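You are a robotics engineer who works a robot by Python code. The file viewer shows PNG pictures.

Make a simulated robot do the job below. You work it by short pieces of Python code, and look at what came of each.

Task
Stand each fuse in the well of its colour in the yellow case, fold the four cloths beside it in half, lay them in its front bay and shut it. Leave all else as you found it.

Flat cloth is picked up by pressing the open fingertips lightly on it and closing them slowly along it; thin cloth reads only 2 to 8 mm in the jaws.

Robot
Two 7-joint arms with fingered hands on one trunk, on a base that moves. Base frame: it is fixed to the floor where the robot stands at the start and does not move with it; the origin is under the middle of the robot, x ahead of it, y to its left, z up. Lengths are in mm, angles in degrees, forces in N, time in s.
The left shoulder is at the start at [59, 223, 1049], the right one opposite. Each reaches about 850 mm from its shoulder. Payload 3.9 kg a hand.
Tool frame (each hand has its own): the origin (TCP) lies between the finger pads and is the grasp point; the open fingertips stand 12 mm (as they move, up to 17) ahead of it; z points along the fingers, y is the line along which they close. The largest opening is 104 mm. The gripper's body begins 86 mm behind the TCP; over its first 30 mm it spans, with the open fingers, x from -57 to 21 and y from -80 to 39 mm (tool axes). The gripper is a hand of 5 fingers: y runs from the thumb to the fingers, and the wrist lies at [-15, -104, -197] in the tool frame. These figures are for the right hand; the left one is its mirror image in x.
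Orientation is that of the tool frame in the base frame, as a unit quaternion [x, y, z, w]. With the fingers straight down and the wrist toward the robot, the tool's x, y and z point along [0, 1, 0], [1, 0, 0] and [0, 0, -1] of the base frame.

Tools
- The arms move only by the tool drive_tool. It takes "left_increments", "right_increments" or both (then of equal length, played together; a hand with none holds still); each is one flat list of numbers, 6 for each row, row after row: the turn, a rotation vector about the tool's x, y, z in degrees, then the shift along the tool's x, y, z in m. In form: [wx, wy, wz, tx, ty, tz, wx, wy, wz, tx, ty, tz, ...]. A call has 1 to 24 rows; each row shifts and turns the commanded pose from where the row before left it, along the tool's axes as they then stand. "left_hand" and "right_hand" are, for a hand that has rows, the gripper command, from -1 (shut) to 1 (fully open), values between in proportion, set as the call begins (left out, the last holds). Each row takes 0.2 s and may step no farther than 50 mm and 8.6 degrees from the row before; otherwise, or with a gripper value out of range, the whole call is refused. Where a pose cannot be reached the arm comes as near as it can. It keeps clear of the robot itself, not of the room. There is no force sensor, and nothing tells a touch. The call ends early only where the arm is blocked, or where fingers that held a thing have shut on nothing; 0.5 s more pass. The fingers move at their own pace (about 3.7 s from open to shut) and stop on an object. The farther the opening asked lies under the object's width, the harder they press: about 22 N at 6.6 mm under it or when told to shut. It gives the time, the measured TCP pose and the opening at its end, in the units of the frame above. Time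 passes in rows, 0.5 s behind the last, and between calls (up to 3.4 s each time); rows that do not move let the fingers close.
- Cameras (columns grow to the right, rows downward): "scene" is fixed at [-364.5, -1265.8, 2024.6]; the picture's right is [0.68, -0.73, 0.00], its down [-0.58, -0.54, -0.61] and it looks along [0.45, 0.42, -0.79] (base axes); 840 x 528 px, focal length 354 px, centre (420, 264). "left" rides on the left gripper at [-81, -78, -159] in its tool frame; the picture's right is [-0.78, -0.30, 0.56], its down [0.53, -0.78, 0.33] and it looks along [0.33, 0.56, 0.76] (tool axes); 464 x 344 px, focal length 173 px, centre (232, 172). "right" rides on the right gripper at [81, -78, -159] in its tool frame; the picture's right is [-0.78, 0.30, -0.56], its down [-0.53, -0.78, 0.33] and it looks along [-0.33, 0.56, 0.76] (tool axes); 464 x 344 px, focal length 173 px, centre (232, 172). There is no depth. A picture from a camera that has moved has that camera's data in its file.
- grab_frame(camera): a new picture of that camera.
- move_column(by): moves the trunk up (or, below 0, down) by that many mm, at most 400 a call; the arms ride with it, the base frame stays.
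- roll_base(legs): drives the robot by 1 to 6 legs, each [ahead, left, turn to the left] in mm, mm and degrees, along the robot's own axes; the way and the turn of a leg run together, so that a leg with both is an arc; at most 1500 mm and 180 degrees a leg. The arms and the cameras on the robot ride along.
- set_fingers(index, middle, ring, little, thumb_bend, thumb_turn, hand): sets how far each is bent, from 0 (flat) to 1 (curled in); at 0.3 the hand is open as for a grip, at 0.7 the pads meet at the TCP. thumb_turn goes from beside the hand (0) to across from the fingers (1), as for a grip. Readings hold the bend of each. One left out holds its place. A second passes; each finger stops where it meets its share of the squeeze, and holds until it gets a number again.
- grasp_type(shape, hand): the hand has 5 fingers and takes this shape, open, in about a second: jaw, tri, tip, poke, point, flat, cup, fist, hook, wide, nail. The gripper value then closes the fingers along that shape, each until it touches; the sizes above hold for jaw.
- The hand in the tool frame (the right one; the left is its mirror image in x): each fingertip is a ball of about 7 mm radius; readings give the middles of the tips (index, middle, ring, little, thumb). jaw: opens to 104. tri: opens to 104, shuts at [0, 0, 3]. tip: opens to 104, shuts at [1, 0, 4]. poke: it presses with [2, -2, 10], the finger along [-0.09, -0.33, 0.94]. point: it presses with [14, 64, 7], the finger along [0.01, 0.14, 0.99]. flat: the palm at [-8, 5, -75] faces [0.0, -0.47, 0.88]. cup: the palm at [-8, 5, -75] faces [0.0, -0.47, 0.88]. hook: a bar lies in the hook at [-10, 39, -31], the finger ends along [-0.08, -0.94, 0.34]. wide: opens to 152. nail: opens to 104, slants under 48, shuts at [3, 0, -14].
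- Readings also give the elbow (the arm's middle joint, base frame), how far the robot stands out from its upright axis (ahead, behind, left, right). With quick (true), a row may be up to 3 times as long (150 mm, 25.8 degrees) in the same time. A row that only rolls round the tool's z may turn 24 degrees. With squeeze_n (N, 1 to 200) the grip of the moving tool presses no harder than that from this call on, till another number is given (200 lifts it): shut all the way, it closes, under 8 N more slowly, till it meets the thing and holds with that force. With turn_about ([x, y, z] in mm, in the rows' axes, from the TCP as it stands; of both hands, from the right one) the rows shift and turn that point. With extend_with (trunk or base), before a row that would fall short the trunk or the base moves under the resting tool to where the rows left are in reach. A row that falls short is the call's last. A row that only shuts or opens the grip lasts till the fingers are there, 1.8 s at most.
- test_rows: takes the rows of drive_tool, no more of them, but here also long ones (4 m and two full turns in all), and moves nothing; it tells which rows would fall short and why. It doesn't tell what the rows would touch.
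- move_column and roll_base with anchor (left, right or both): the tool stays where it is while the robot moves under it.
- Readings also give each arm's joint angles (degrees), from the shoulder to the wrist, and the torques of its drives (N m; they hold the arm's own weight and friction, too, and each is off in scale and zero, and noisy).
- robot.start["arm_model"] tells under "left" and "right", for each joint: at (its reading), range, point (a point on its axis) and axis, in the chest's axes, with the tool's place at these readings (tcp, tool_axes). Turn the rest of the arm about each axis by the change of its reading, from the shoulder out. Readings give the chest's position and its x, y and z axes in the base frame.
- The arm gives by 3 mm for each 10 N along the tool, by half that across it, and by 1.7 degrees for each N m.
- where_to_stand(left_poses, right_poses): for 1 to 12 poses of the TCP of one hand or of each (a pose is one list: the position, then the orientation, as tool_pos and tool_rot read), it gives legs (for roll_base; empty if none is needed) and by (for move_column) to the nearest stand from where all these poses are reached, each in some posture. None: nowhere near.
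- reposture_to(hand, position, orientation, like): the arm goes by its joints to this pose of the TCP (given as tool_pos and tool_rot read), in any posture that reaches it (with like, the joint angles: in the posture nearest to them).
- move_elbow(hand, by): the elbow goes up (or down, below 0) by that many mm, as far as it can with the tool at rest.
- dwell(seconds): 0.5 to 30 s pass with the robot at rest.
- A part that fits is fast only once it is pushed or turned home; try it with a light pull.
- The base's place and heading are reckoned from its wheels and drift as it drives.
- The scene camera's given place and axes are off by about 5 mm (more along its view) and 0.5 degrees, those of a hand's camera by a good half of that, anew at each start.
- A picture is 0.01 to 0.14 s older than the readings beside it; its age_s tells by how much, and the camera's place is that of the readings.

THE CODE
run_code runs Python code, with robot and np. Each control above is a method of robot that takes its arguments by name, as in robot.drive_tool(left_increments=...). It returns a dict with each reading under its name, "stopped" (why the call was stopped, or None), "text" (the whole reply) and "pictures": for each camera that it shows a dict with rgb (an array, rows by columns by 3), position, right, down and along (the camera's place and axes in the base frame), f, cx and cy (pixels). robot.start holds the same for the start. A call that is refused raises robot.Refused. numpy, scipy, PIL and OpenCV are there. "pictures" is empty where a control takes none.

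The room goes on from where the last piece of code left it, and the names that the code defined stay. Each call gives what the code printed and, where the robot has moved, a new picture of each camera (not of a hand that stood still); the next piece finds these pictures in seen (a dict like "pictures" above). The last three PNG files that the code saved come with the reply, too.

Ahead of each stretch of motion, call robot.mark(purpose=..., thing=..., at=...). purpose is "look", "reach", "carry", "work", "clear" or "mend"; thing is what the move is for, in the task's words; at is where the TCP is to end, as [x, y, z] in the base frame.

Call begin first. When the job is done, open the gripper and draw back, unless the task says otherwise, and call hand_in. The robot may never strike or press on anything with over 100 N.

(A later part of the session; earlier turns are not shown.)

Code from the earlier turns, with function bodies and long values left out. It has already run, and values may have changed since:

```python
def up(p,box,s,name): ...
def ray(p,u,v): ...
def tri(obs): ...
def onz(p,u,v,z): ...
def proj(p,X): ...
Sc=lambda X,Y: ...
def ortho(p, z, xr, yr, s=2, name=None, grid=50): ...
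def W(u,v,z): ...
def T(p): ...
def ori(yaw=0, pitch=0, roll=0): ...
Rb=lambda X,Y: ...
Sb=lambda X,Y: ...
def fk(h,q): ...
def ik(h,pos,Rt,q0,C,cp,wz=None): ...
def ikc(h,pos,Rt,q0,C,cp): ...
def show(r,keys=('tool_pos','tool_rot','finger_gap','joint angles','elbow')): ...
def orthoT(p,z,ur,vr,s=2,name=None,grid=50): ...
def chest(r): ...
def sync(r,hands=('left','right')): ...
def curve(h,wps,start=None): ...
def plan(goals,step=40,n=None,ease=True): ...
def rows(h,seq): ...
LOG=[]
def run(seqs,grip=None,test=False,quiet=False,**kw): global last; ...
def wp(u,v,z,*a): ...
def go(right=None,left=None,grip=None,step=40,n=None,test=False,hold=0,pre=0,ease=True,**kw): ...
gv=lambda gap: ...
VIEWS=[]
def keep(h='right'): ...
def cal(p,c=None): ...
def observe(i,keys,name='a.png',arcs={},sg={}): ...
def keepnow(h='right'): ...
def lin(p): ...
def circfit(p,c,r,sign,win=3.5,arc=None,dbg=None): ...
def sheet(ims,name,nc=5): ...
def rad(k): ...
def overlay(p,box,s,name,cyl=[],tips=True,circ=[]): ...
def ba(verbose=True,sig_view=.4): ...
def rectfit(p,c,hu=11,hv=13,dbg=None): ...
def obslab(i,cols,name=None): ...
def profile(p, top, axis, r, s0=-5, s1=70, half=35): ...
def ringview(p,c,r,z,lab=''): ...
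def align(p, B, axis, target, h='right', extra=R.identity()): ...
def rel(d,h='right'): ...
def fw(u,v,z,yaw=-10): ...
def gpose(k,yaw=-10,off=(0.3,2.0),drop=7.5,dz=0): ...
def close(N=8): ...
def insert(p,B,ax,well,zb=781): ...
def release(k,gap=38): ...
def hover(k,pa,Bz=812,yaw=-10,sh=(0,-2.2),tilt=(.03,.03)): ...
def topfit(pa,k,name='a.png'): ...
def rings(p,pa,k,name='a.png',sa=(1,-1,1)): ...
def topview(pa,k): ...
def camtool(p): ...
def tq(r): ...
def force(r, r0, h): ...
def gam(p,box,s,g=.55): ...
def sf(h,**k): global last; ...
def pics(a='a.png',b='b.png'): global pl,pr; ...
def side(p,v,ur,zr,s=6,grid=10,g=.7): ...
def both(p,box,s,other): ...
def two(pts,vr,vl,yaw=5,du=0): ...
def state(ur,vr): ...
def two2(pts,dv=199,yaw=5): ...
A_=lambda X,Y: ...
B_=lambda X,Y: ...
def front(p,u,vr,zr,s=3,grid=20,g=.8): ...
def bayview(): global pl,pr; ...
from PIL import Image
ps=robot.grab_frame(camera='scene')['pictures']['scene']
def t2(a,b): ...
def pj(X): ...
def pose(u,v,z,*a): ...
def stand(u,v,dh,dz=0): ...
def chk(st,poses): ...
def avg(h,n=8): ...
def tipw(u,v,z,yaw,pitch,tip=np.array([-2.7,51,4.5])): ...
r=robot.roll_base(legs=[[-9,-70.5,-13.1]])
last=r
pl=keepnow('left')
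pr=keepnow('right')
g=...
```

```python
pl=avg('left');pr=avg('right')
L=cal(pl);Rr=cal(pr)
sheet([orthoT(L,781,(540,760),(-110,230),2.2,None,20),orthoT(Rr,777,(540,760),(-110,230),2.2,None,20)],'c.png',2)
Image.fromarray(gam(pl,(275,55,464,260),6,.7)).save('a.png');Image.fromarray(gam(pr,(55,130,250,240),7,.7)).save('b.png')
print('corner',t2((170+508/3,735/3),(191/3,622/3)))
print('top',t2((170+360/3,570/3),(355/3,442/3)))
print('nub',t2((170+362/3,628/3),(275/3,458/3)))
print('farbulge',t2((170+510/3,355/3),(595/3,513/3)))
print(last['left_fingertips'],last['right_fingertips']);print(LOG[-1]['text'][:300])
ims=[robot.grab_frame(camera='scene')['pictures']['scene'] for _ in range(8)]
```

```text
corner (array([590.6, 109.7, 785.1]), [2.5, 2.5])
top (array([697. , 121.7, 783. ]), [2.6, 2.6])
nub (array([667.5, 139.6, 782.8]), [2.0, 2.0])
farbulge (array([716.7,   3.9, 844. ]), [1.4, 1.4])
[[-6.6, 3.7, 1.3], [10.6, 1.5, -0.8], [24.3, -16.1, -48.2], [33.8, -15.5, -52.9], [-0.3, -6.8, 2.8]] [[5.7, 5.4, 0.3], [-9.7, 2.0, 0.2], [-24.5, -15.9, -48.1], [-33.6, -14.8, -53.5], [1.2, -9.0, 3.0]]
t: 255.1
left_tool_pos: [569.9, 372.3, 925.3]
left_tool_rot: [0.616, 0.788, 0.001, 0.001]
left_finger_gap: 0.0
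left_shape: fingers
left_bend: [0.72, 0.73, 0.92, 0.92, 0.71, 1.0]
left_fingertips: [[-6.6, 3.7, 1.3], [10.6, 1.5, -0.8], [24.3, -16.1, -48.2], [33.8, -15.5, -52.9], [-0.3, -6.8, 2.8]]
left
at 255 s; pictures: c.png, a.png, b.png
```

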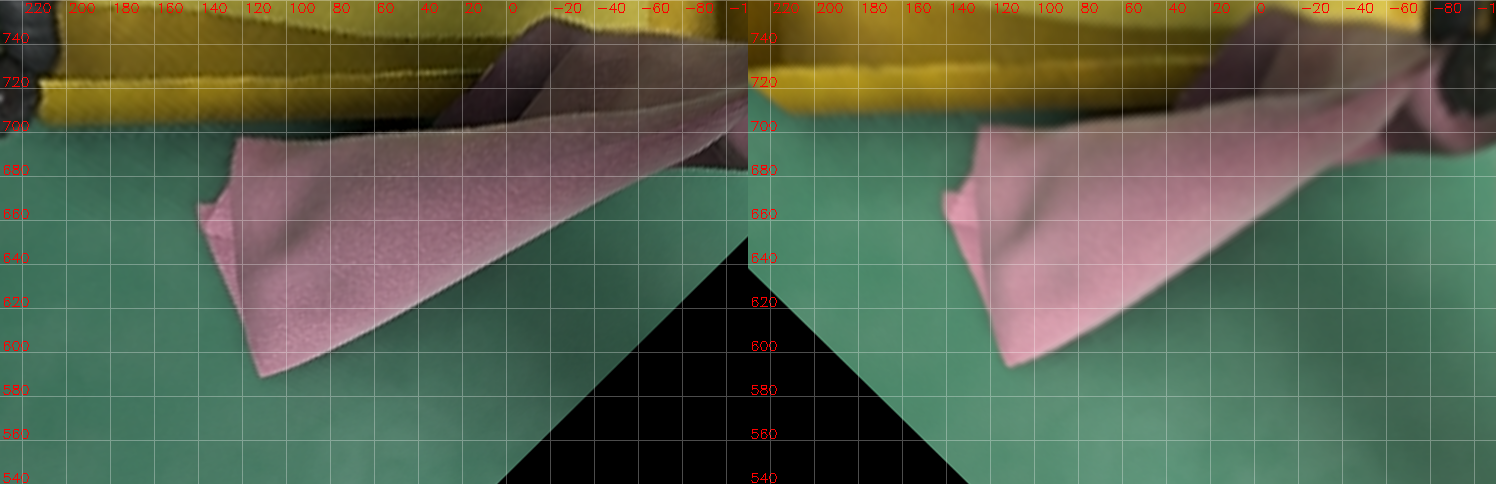

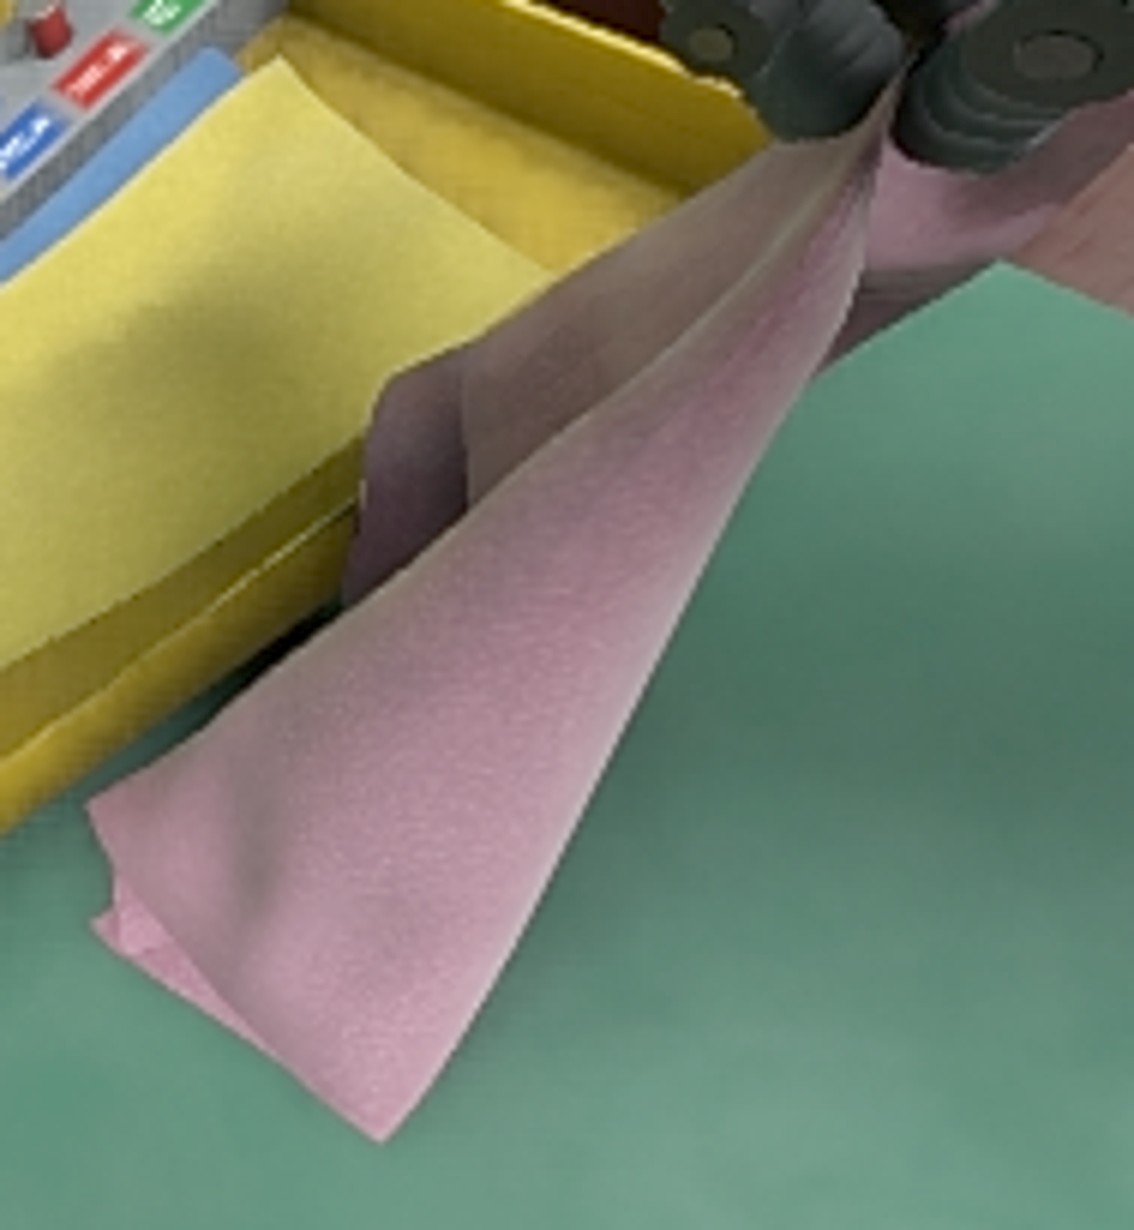

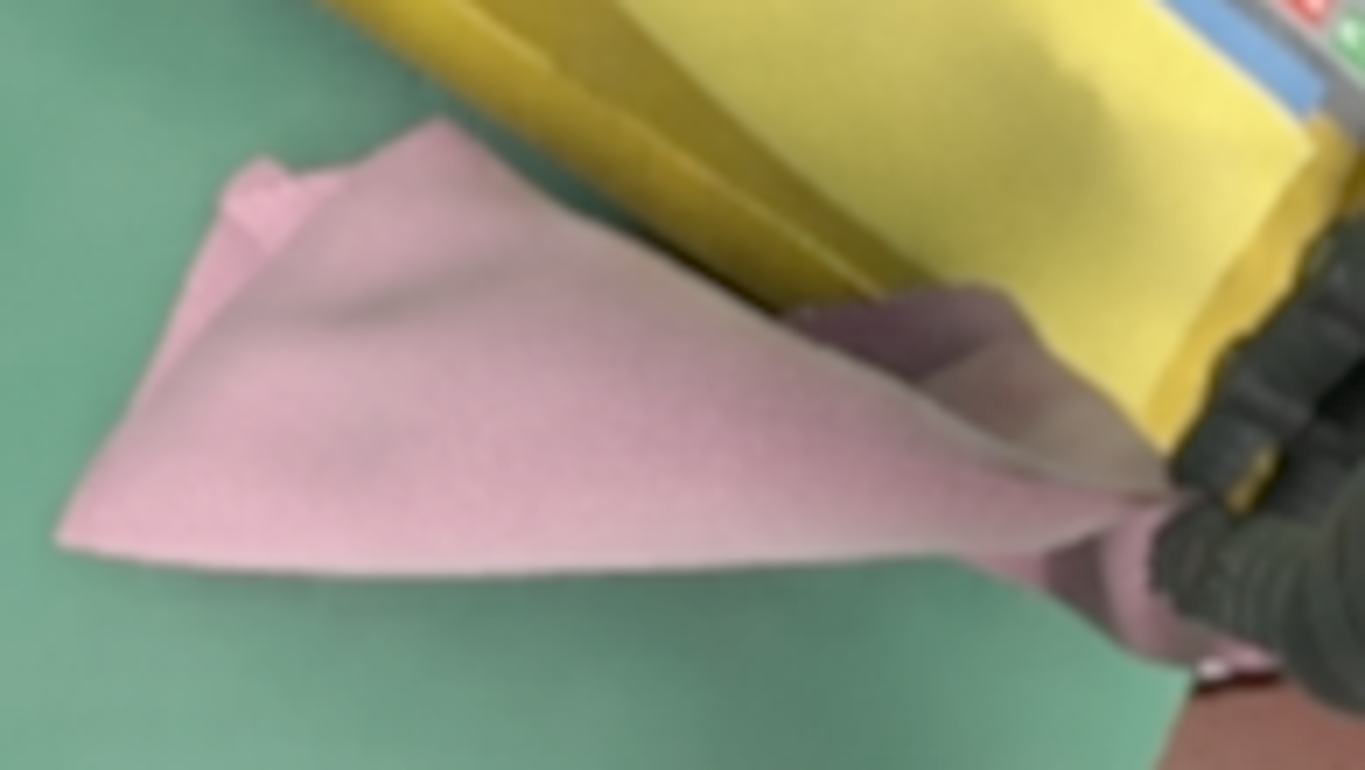

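```python
for yaw in (-5,5):
    go(left=[(640,130,880,yaw,0),(622,95,840,yaw,0),(622,95,793,yaw,0)],step=25,test=True)
C,cp=chest(last);ql=np.array(last['left_joint angles'])
for w in [(622,95,793,-5,0),(622,95,793,5,0),(622,95,793,-15,0),(622,140,793,0,0)]:
    p,r_=wp(*w);print(w,ikc('left',p,r_.as_matrix(),ql,C,cp))
sheet([side(pl,120,(570,720),(770,860),5),side(pr,120,(570,720),(770,860),5)],'c.png',2)
```

```text
8 rows: every row is in reach
left fingertips at the last pose, as now bent (base frame): [[563.0, 288.0, 791.0], [556.0, 303.0, 793.0], [536.0, 312.0, 840.0], [535.0, 322.0, 845.0], [551.0, 291.0, 789.0]]
8 rows: left hand would fall short: row 5 (row 5: joint 2 at its end (1 is at the shoulder); short by 23.0 mm and 0.0 degrees; no clear posture reaches the last pose from here; it does with the base -71.0 mm ahead and -71.0 to the left; it does with the tool turned by [-6.0, 14.0, 0.0] degrees about the base axes; with extend_with the robot looks for a place from which the rows are in reach)
left fingertips at the last pose, as now bent (base frame): [[564.0, 289.0, 791.0], [554.0, 302.0, 793.0], [533.0, 308.0, 840.0], [530.0, 318.0, 845.0], [551.0, 290.0, 789.0]]
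(622, 95, 793, -5, 0) (array([ 98., -23., -97.,  86.,  52., -93., 106.]), np.float64(0.0), array([ 599.,  409., 1027.]))
(622, 95, 793, 5, 0) (array([  87.,  -23.,  -90.,   85.,   42., -105.,  106.]), np.float64(8.3), array([591., 407., 975.]))
(622, 95, 793, -15, 0) (array([ 96., -19., -96.,  90.,  49., -89.,  97.]), np.float64(0.0), array([ 607.,  427., 1019.]))
(622, 140, 793, 0, 0) (array([ 102.,  -17., -101.,   95.,   57.,  -94.,  115.]), np.float64(0.0), array([ 612.,  437., 1050.]))
at 255 s; pictures: scene, c.png
```

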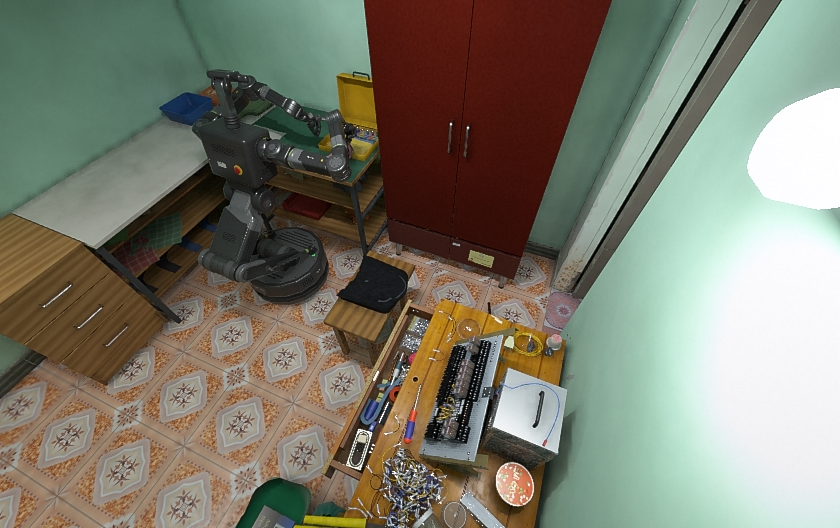

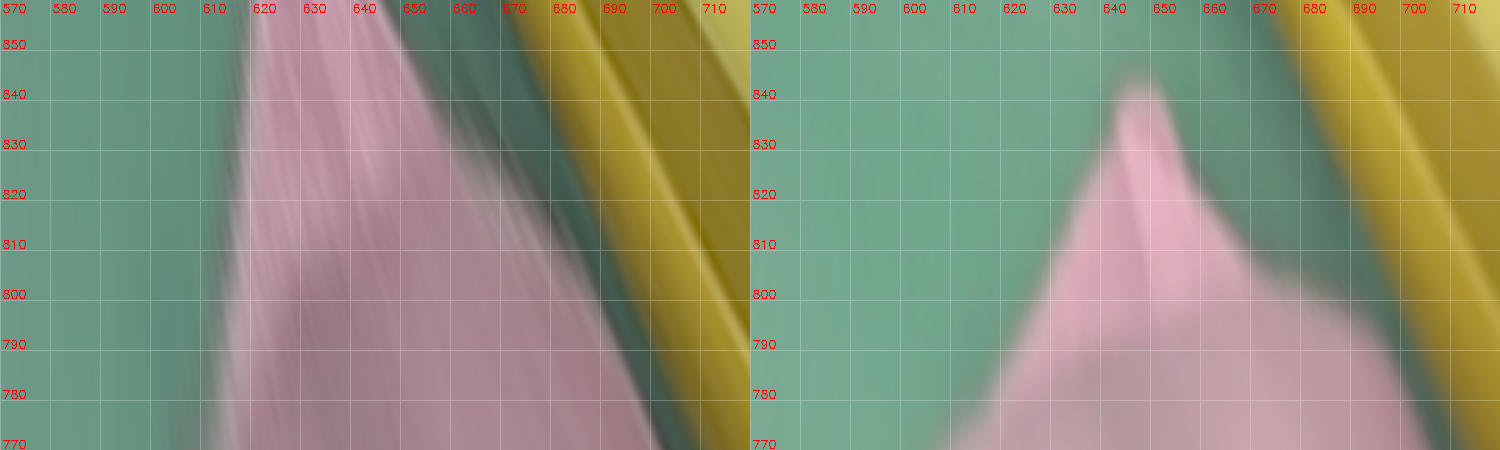

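```python
for yaw,pit in ((-15,3),(-22,3),(-28,2)):
    r=go(left=[(625,130,885,yaw*.6,1),(595,92,835,yaw,pit),(594,90,790,yaw,pit)],step=25,test=True)
    if 'every row is in reach' in r['text']: break
print(yaw,pit)
p,r_=wp(594,90,790,yaw,pit);print(ikc('left',p,r_.as_matrix(),ql,C,cp))
if 'every row is in reach' in r['text']:
    robot.mark(purpose='mend',thing='pink cloth',at=W(594,90,791).tolist())
    sf('left',index=.42,middle=.42,thumb_bend=.68)
    r0=go(left=[(625,130,885,yaw*.6,1),(595,92,835,yaw,pit),(594,90,812,yaw,pit)],step=25)
    pl=keepnow('left');pr=keepnow('right')
    sheet([orthoT(cal(pl),781,(540,760),(-110,230),2.2,None,20),orthoT(cal(pr),777,(540,760),(-110,230),2.2,None,20)],'c.png',2)
    Image.fromarray(gam(pl,(170,60,464,300),4,.7)).save('a.png')
```

```text
9 rows: every row is in reach
left fingertips at the last pose, as now bent (base frame): [[537.0, 273.0, 789.0], [533.0, 289.0, 791.0], [513.0, 301.0, 837.0], [513.0, 311.0, 842.0], [526.0, 278.0, 786.0]]
-15 3
(array([ 94., -22., -97.,  93.,  45., -93., 101.]), np.float64(0.0), array([ 600.,  414., 1010.]))
left 256.5 None [0.47, 0.5, 0.92, 0.92, 0.69, 1.0] [[-5.4, 36.7, 4.8], [10.6, 32.3, 4.3], [24.3, -16.1, -48.2], [33.8, -15.5, -52.9], [-1.0, -11.6, 3.4]] 32.2
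left t 258.6 T [594.6  89.9 811. ] err [ 0.6 -0.1 -1. ] 0.32 gap 39.8 q [ 96. -22. -95.  93.  47. -95. 100.] elb [ 600.  416. 1023.]
at 259 s; pictures: scene, left, c.png, a.png
```

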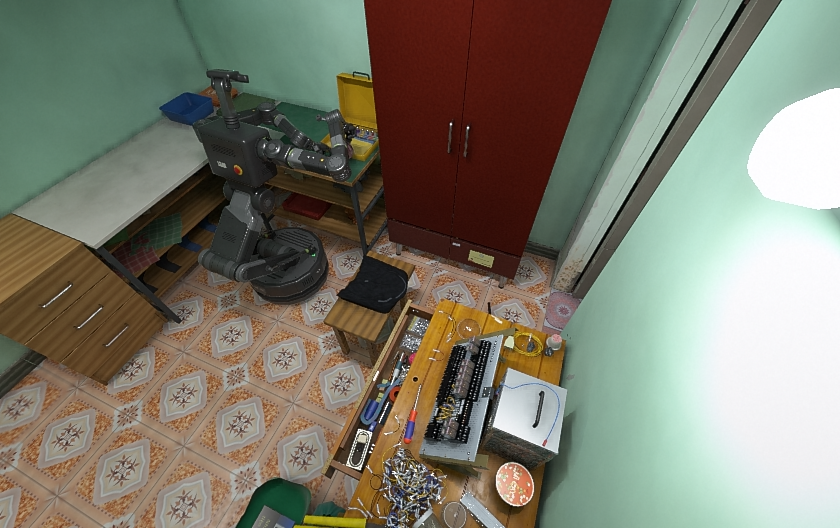

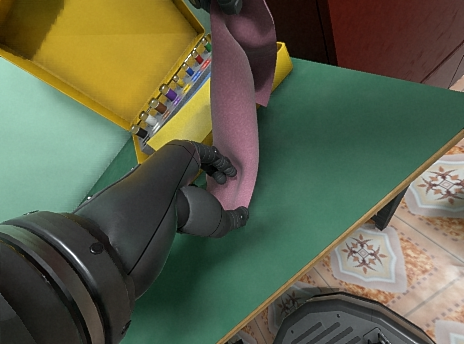

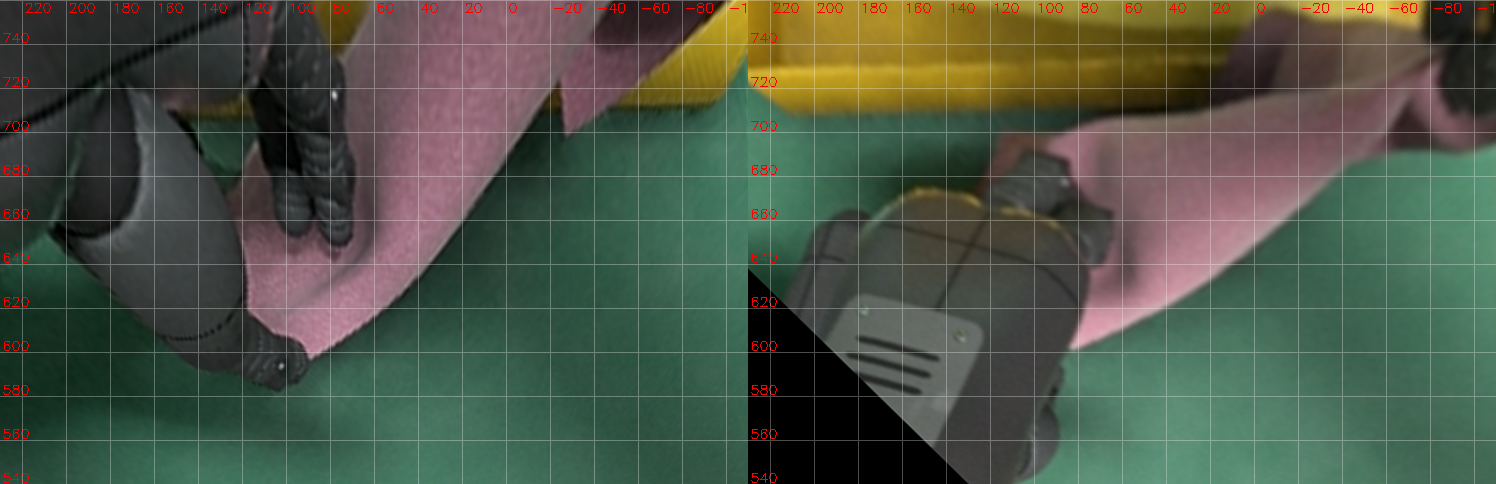

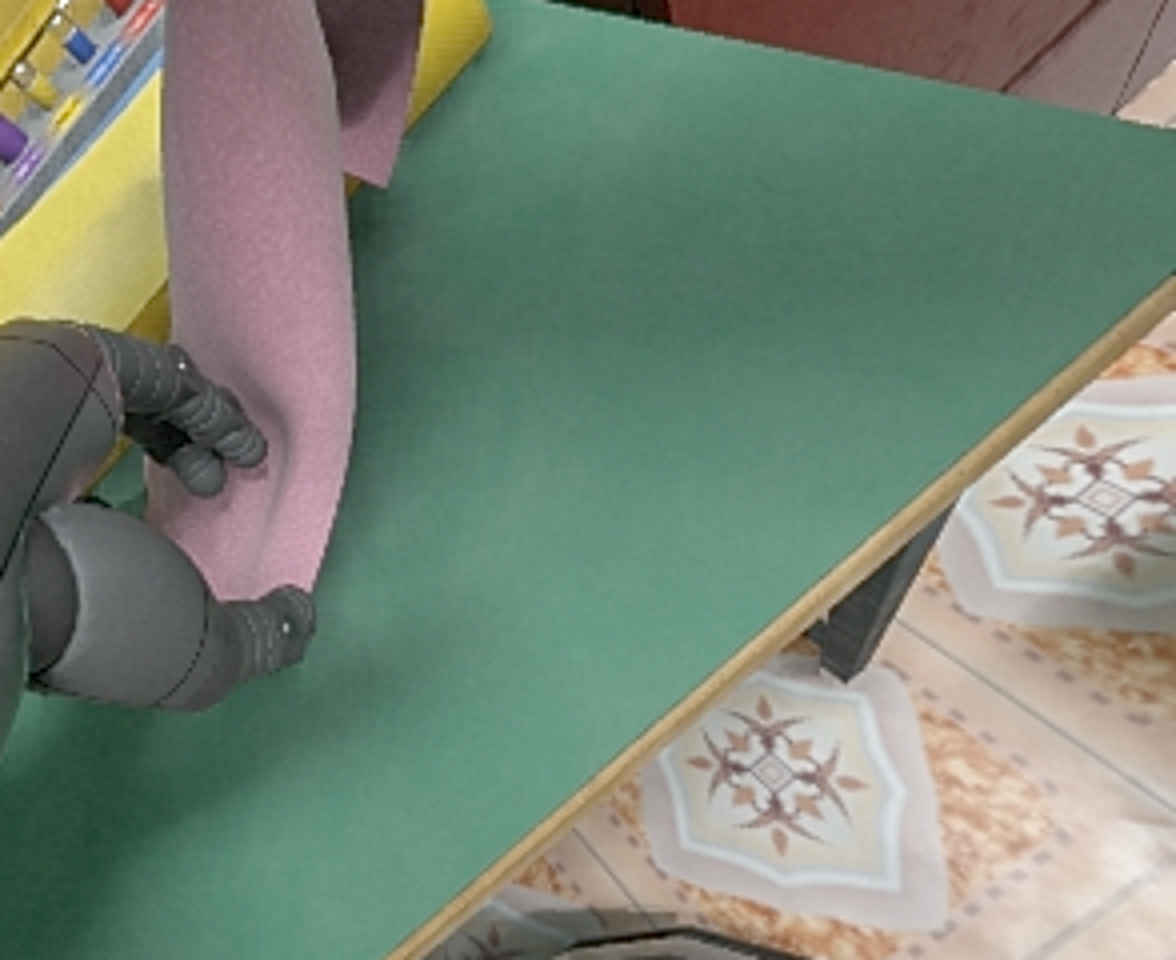

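```python
sf('left',index=.5,middle=.5)
r=go(left=[(594,89,792.5,-15,3)],n=3)
print(force(last,r0,'left'))
sf('left',index=.73,middle=.73,thumb_bend=.72)
pl=keepnow('left');pr=keepnow('right')
Image.fromarray(gam(pl,(190,120,310,260),8,.7)).save('a.png');Image.fromarray(gam(pr,(55,100,250,240),6,.7)).save('b.png')
```

```text
left 259.6 None [0.5, 0.5, 0.92, 0.92, 0.69, 1.0] [[-5.9, 32.9, 5.1], [10.7, 33.2, 3.5], [24.3, -16.1, -48.2], [33.8, -15.5, -52.9], [-0.8, -11.0, 4.3]] 29.1
left t 260.7 T [593.8  89.1 793. ] err [-0.2  0.1  0.5] 0.24 gap 29.1 q [ 90. -22. -94.  93.  41. -96.  98.] elb [596. 418. 990.]
[0.1 1.5 5.1]
left 262.2 None [0.68, 0.71, 0.92, 0.92, 0.71, 1.0] [[-5.8, 10.8, 4.2], [11.1, 6.3, 1.4], [24.3, -16.1, -48.2], [33.8, -15.5, -52.9], [-1.0, -6.7, 3.3]] 3.8
at 263 s; pictures: scene, left, a.png, b.png
```

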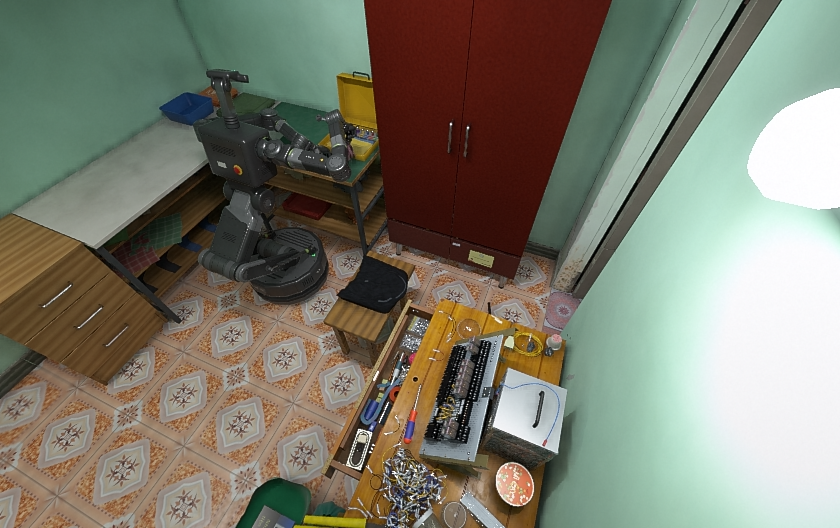

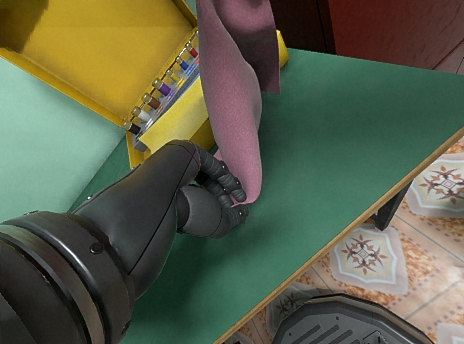

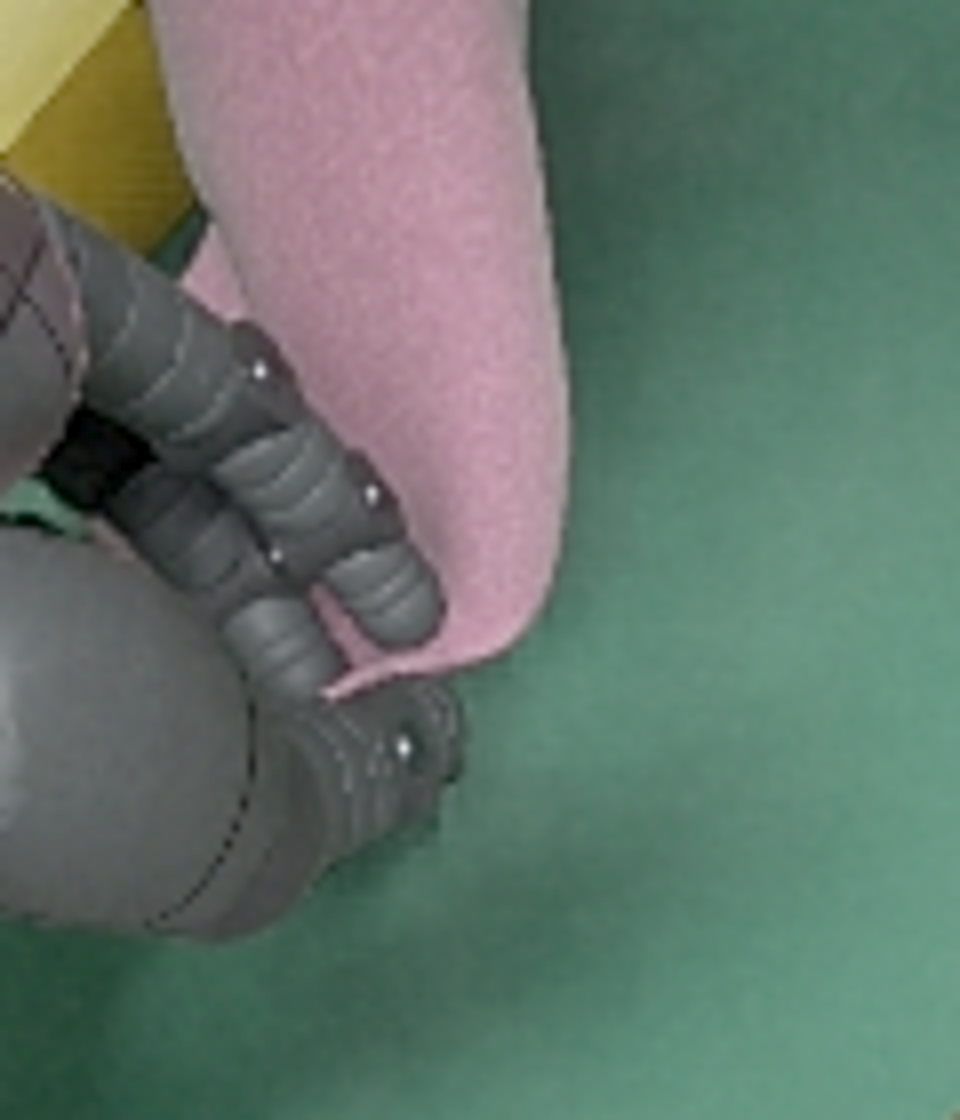

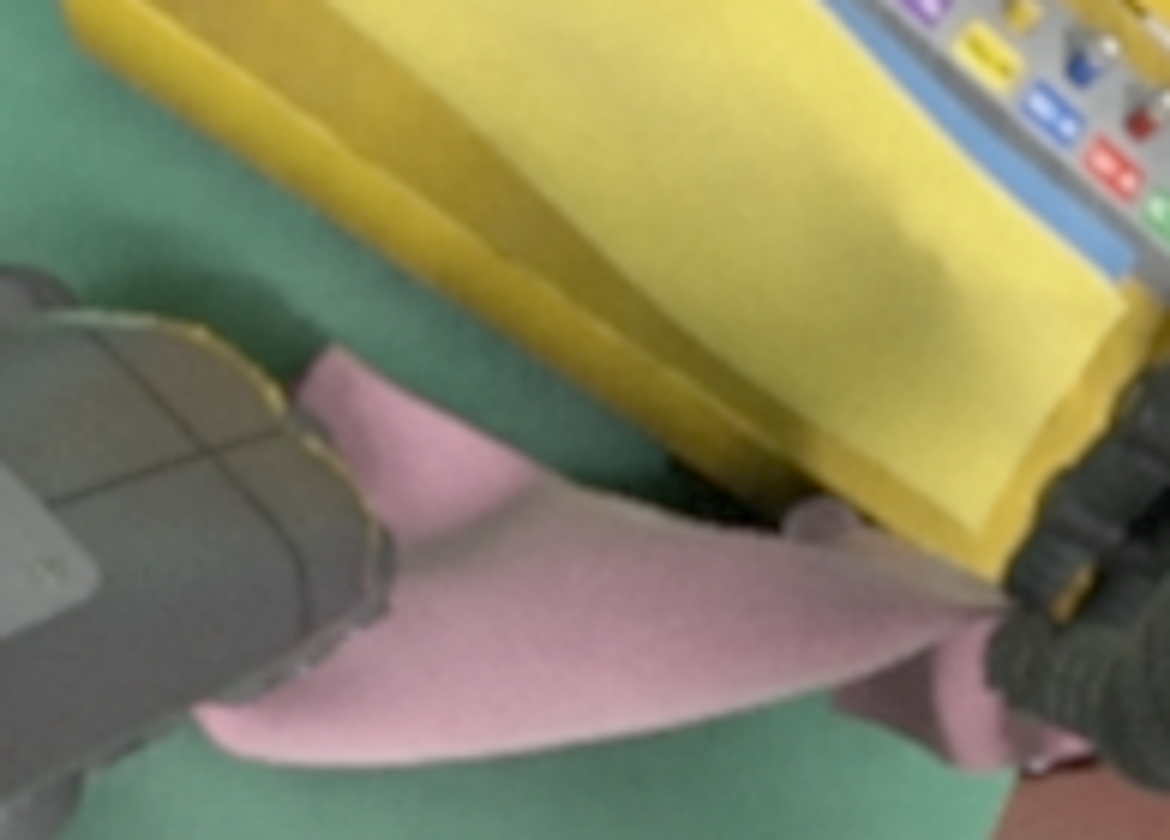

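```python
sf('left',index=.74,middle=.74,thumb_bend=.73)
g=dict(right=[(660,-33,935,5,0),(650,10,965,5,0),(660,150,975,5,0),(740,240,975,5,0),(800,262,965,5,0)],
       left=[(610,120,860,-12,2),(640,195,975,-7,0),(660,338,985,-5,0),(740,430,985,-5,0),(800,455,975,-5,0)])
go(**g,step=32,test=True)
s=plan({h:[wp(*w) for w in x] for h,x in g.items()},32);print([round(float(np.linalg.norm(a[0]-b[0]))) for a,b in zip(s['left'],s['right'])])
```

```text
left 264.6 None [0.71, 0.72, 0.92, 0.92, 0.7, 1.0] [[-7.1, 7.0, 2.0], [10.9, 3.7, 0.3], [24.3, -16.1, -48.2], [33.8, -15.5, -52.9], [-1.3, -8.5, 2.4]] 1.1
19 rows: every row is in reach
left fingertips at the last pose, as now bent (base frame): [[616.0, 686.0, 973.0], [609.0, 703.0, 975.0], [587.0, 710.0, 1022.0], [585.0, 720.0, 1027.0], [600.0, 688.0, 972.0]]
right fingertips at the last pose, as now bent (base frame): [[673.0, 516.0, 964.0], [677.0, 500.0, 965.0], [666.0, 480.0, 1013.0], [671.0, 471.0, 1018.0], [662.0, 506.0, 962.0]]
[187, 180, 178, 177, 176, 178, 182, 188, 191, 191, 189, 188, 189, 189, 189, 190, 191, 192, 193]
at 265 s; pictures: scene
```

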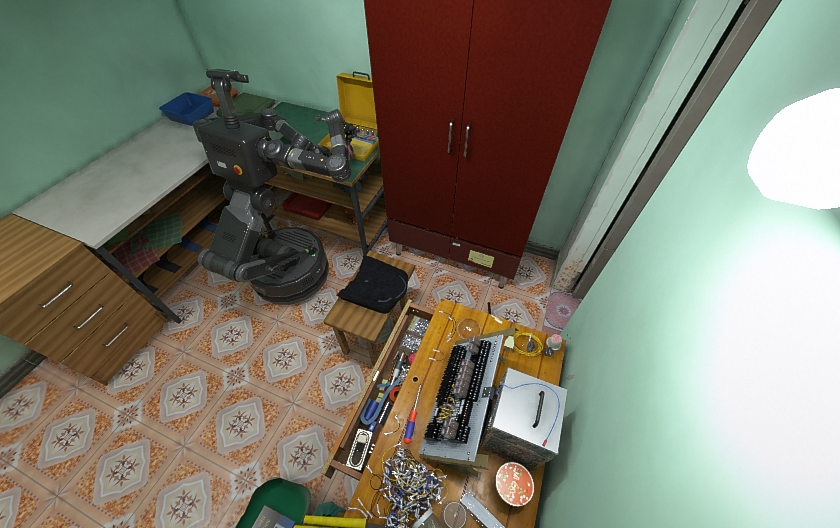

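```python
robot.mark(purpose='mend',thing='pink cloth',at=W(800,262,965).tolist())
go(**g,step=32)
pics()
```

```text
left t 269.7 T [799.7 455.1 974.4] err [-0.3  0.1 -0.6] 0.15 gap 0.8 q [117.  39. -88. 104.  73. -81.  62.] elb [ 562.  747. 1123.]
right t 269.7 T [800.2 262.1 965. ] err [0.2 0.1 0. ] 0.16 gap 0.0 q [ 125.   30. -100.  102. -103.   74. -110.] elb [ 570.  -38. 1164.]
at 270 s; pictures: scene, right, left, a.png, b.png
```

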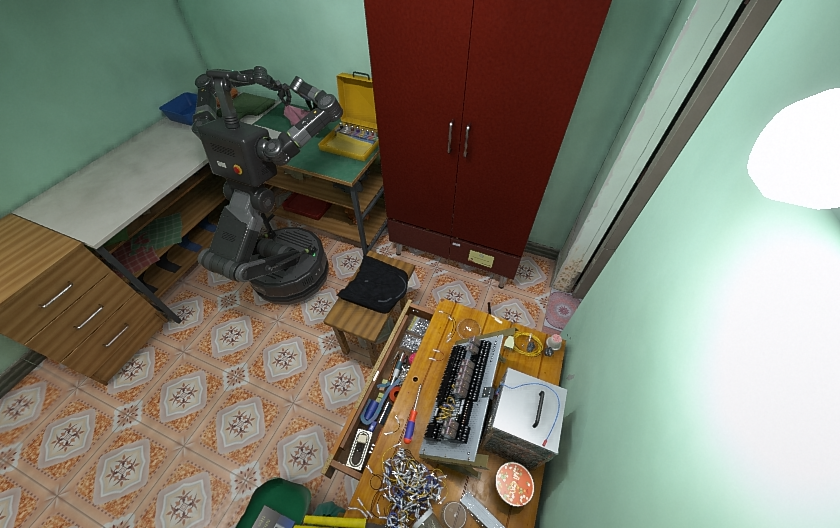

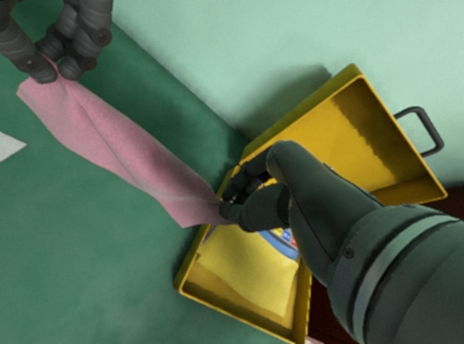

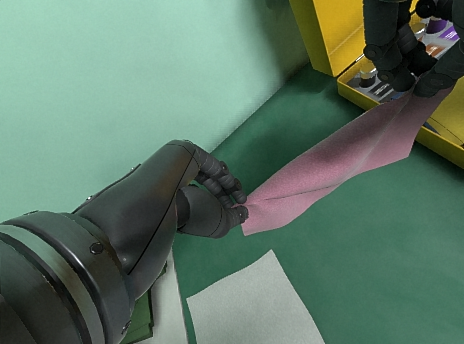

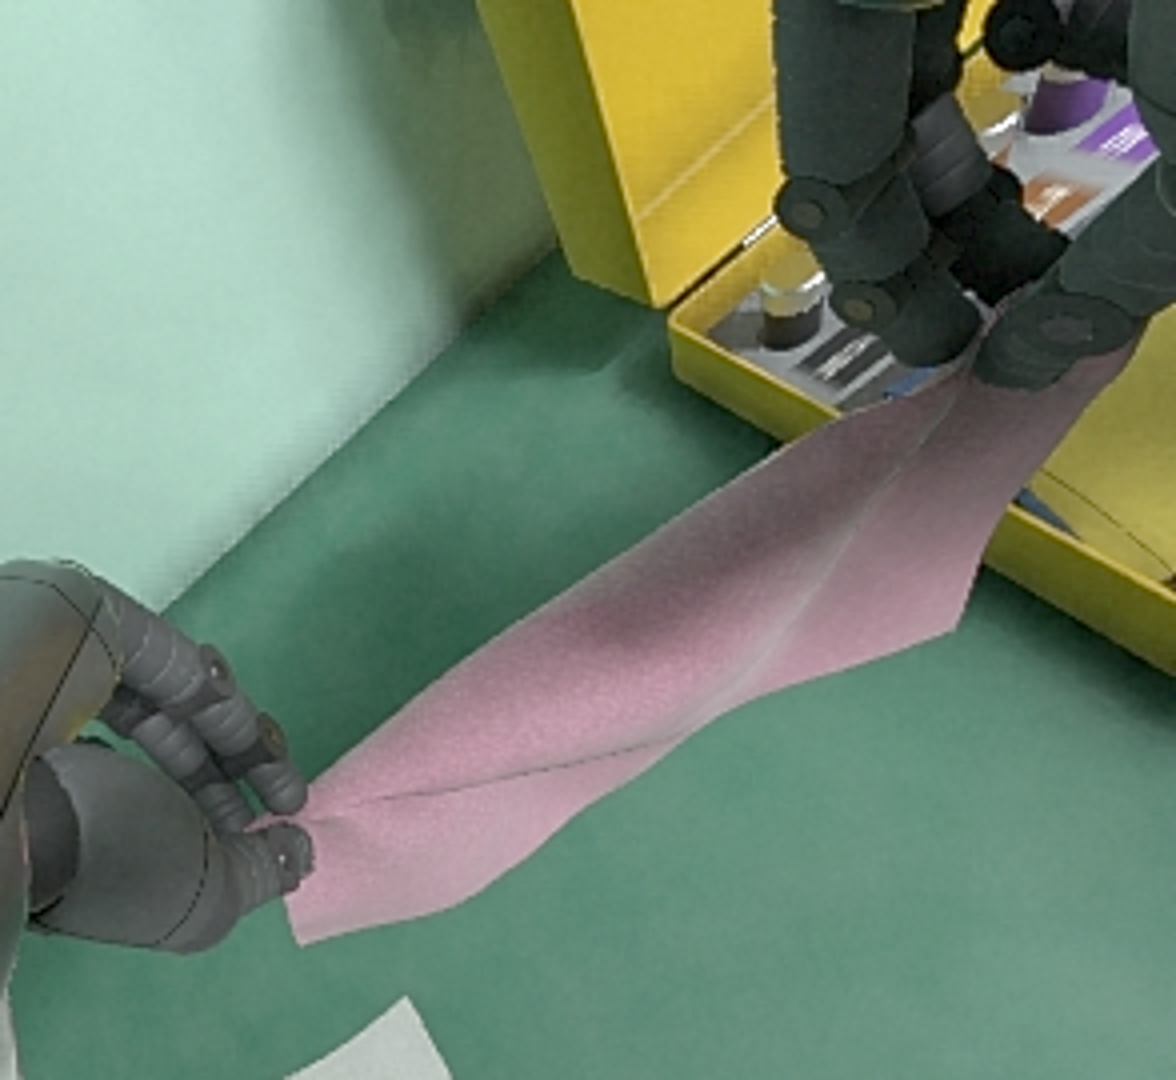

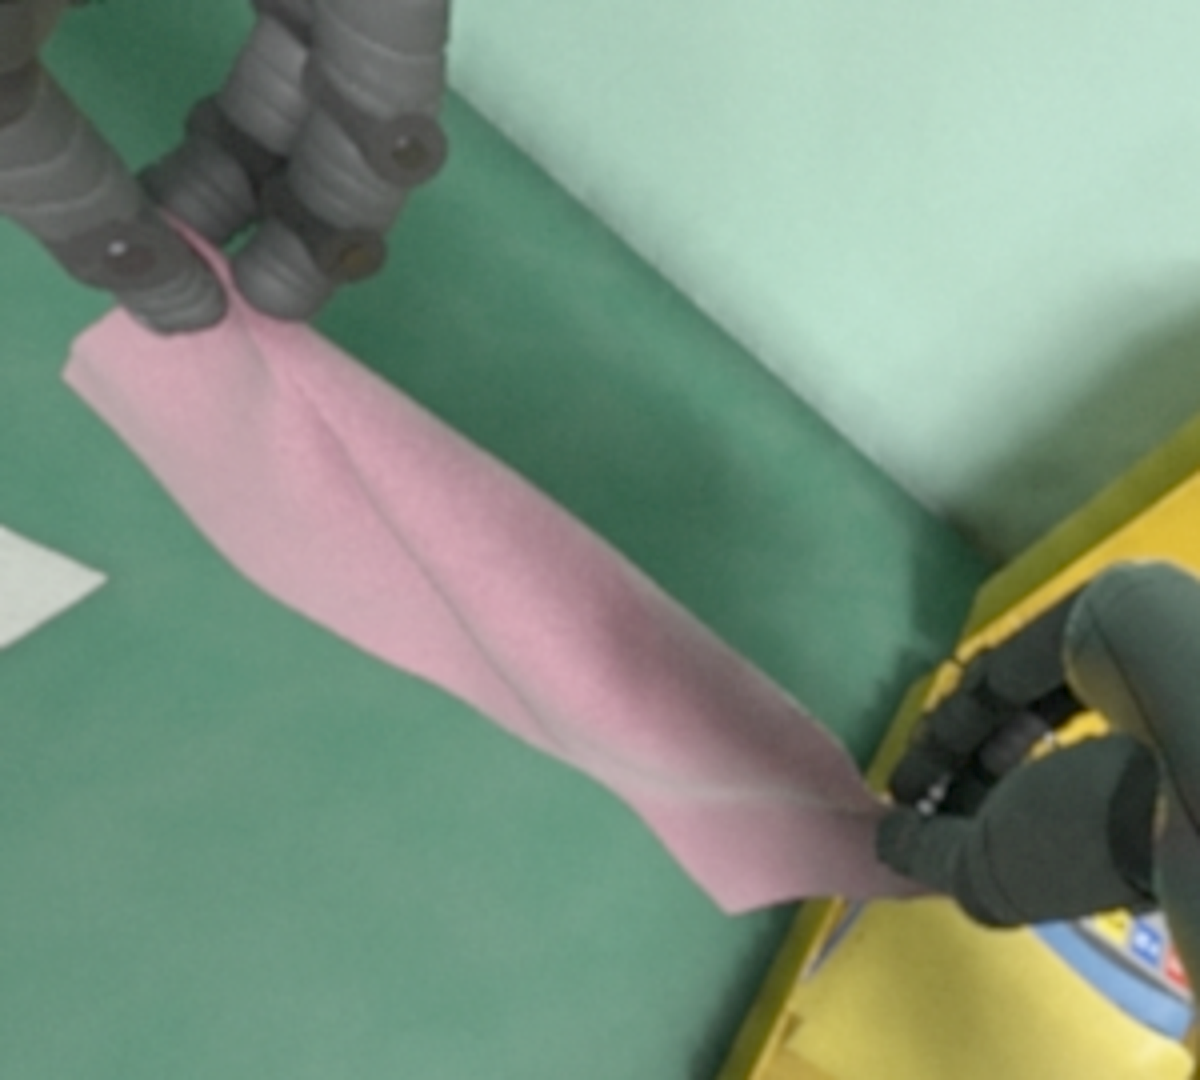

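```python
L=cal(pl);Rr=cal(pr)
a,e=t2((245,236.3),(16.3,93.8));print('NL',a,e,np.linalg.norm(a-np.array([800,460,975])))
a,e=t2((408.8,157),(182.5,228));print('NR',a,e,np.linalg.norm(a-np.array([800,262,965])))
print('white corner',t2((170+407/4,997/4),(106/4,579/4)))
ims=[robot.grab_frame(camera='scene')['pictures']['scene'] for _ in range(12)]
q=dict(ps);q['rgb']=np.mean([p['rgb'].astype(float) for p in ims],0).astype(np.uint8)
Image.fromarray(gam(q,(260,70,350,145),12,.8)).save('a.png')
pl=avg('left');Image.fromarray(gam(pl,(380,90,464,175),10,.8)).save('b.png')
```

```text
NL [792.1 498.7 891.9] [2.4, 2.4] 92.00929300891298
NR [776.1 267.1 855.2] [2.3, 2.3] 112.4867103261536
white corner (array([778.3, 512.7, 775. ]), [2.3, 2.3])
at 270 s; pictures: a.png, b.png
```

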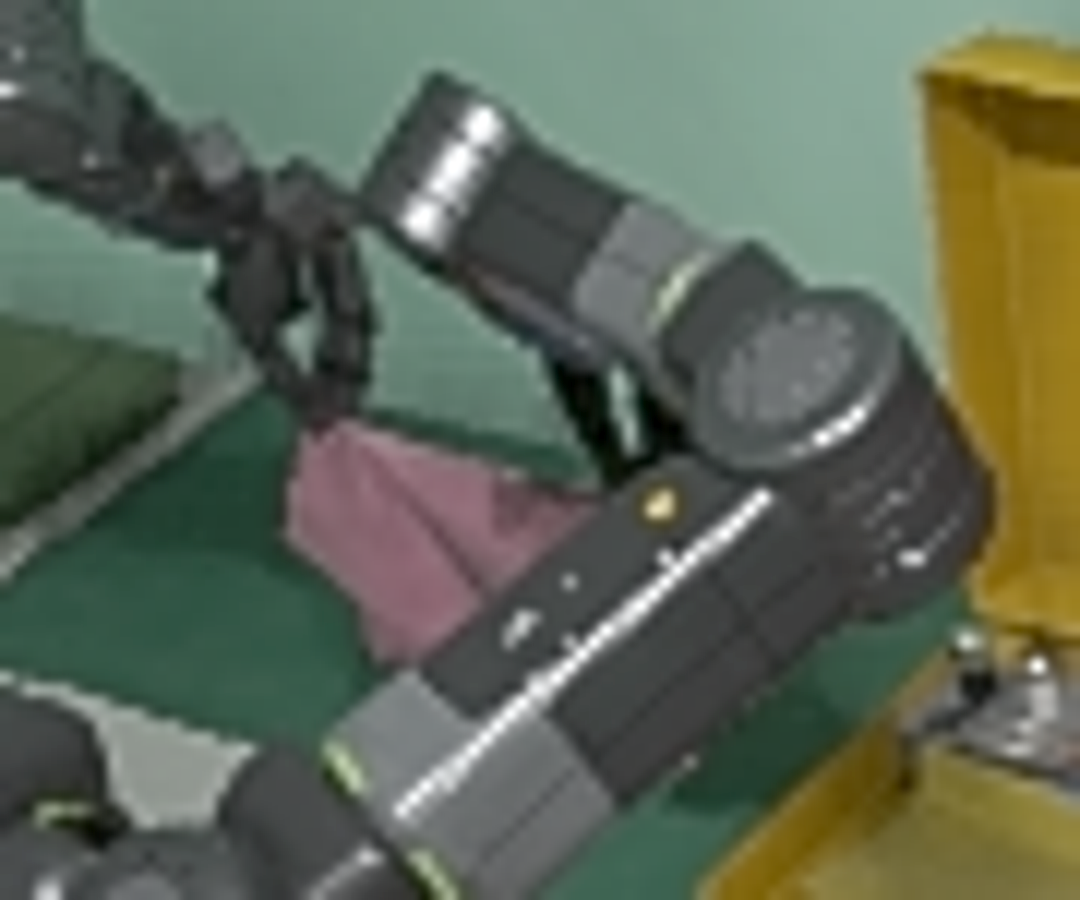

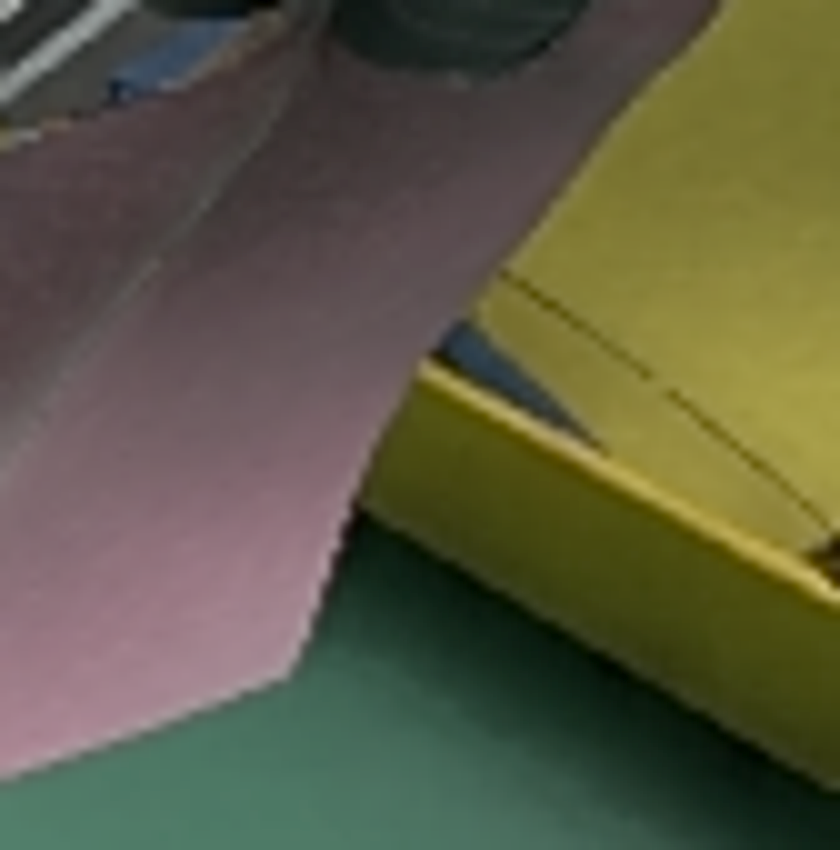

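```python
g=dict(right=[(730,225,962,5,0),(665,120,950,5,0),(660,-5,940,5,0),(668,-35,932,5,0)],
       left=[(730,419,982,-5,0),(665,314,978,-5,0),(660,191,972,-5,0),(668,170,964,-5,0)])
s=plan({h:[wp(*w) for w in x] for h,x in g.items()},28);print([round(float(np.linalg.norm(a[0]-b[0]))) for a,b in zip(s['left'],s['right'])])
r=go(**g,step=28,test=True)
if 'every row is in reach' in r['text']:
    robot.mark(purpose='carry',thing='pink cloth',at=W(850,-35,818).tolist())
    go(**g,step=28)
    bayview()
    Image.fromarray(gam(pl,(200,40,464,290),4,.8)).save('a.png');Image.fromarray(gam(pr,(0,30,264,280),4,.8)).save('b.png')
```

```text
[194, 194, 195, 195, 195, 196, 196, 196, 195, 194, 194, 197, 203, 207]
14 rows: every row is in reach
left fingertips at the last pose, as now bent (base frame): [[583.0, 373.0, 961.0], [576.0, 390.0, 964.0], [555.0, 398.0, 1011.0], [553.0, 408.0, 1016.0], [566.0, 376.0, 960.0]]
right fingertips at the last pose, as now bent (base frame): [[645.0, 192.0, 931.0], [649.0, 176.0, 932.0], [638.0, 156.0, 980.0], [643.0, 148.0, 985.0], [634.0, 182.0, 929.0]]
left t 274.5 T [667.9 170.6 963.6] err [-0.1  0.6 -0.4] 0.15 gap 0.8 q [123.  -7. -88.  94.  75. -91.  96.] elb [ 603.  498. 1168.]
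right t 274.5 T [668.4 -34.6 932.1] err [0.4 0.4 0.1] 0.12 gap 0.0 q [ 128.   90.  -99.  126.  -99.   73. -148.] elb [ 320. -215. 1050.]
at 275 s; pictures: scene, right, left, c.png, a.png, b.png
```

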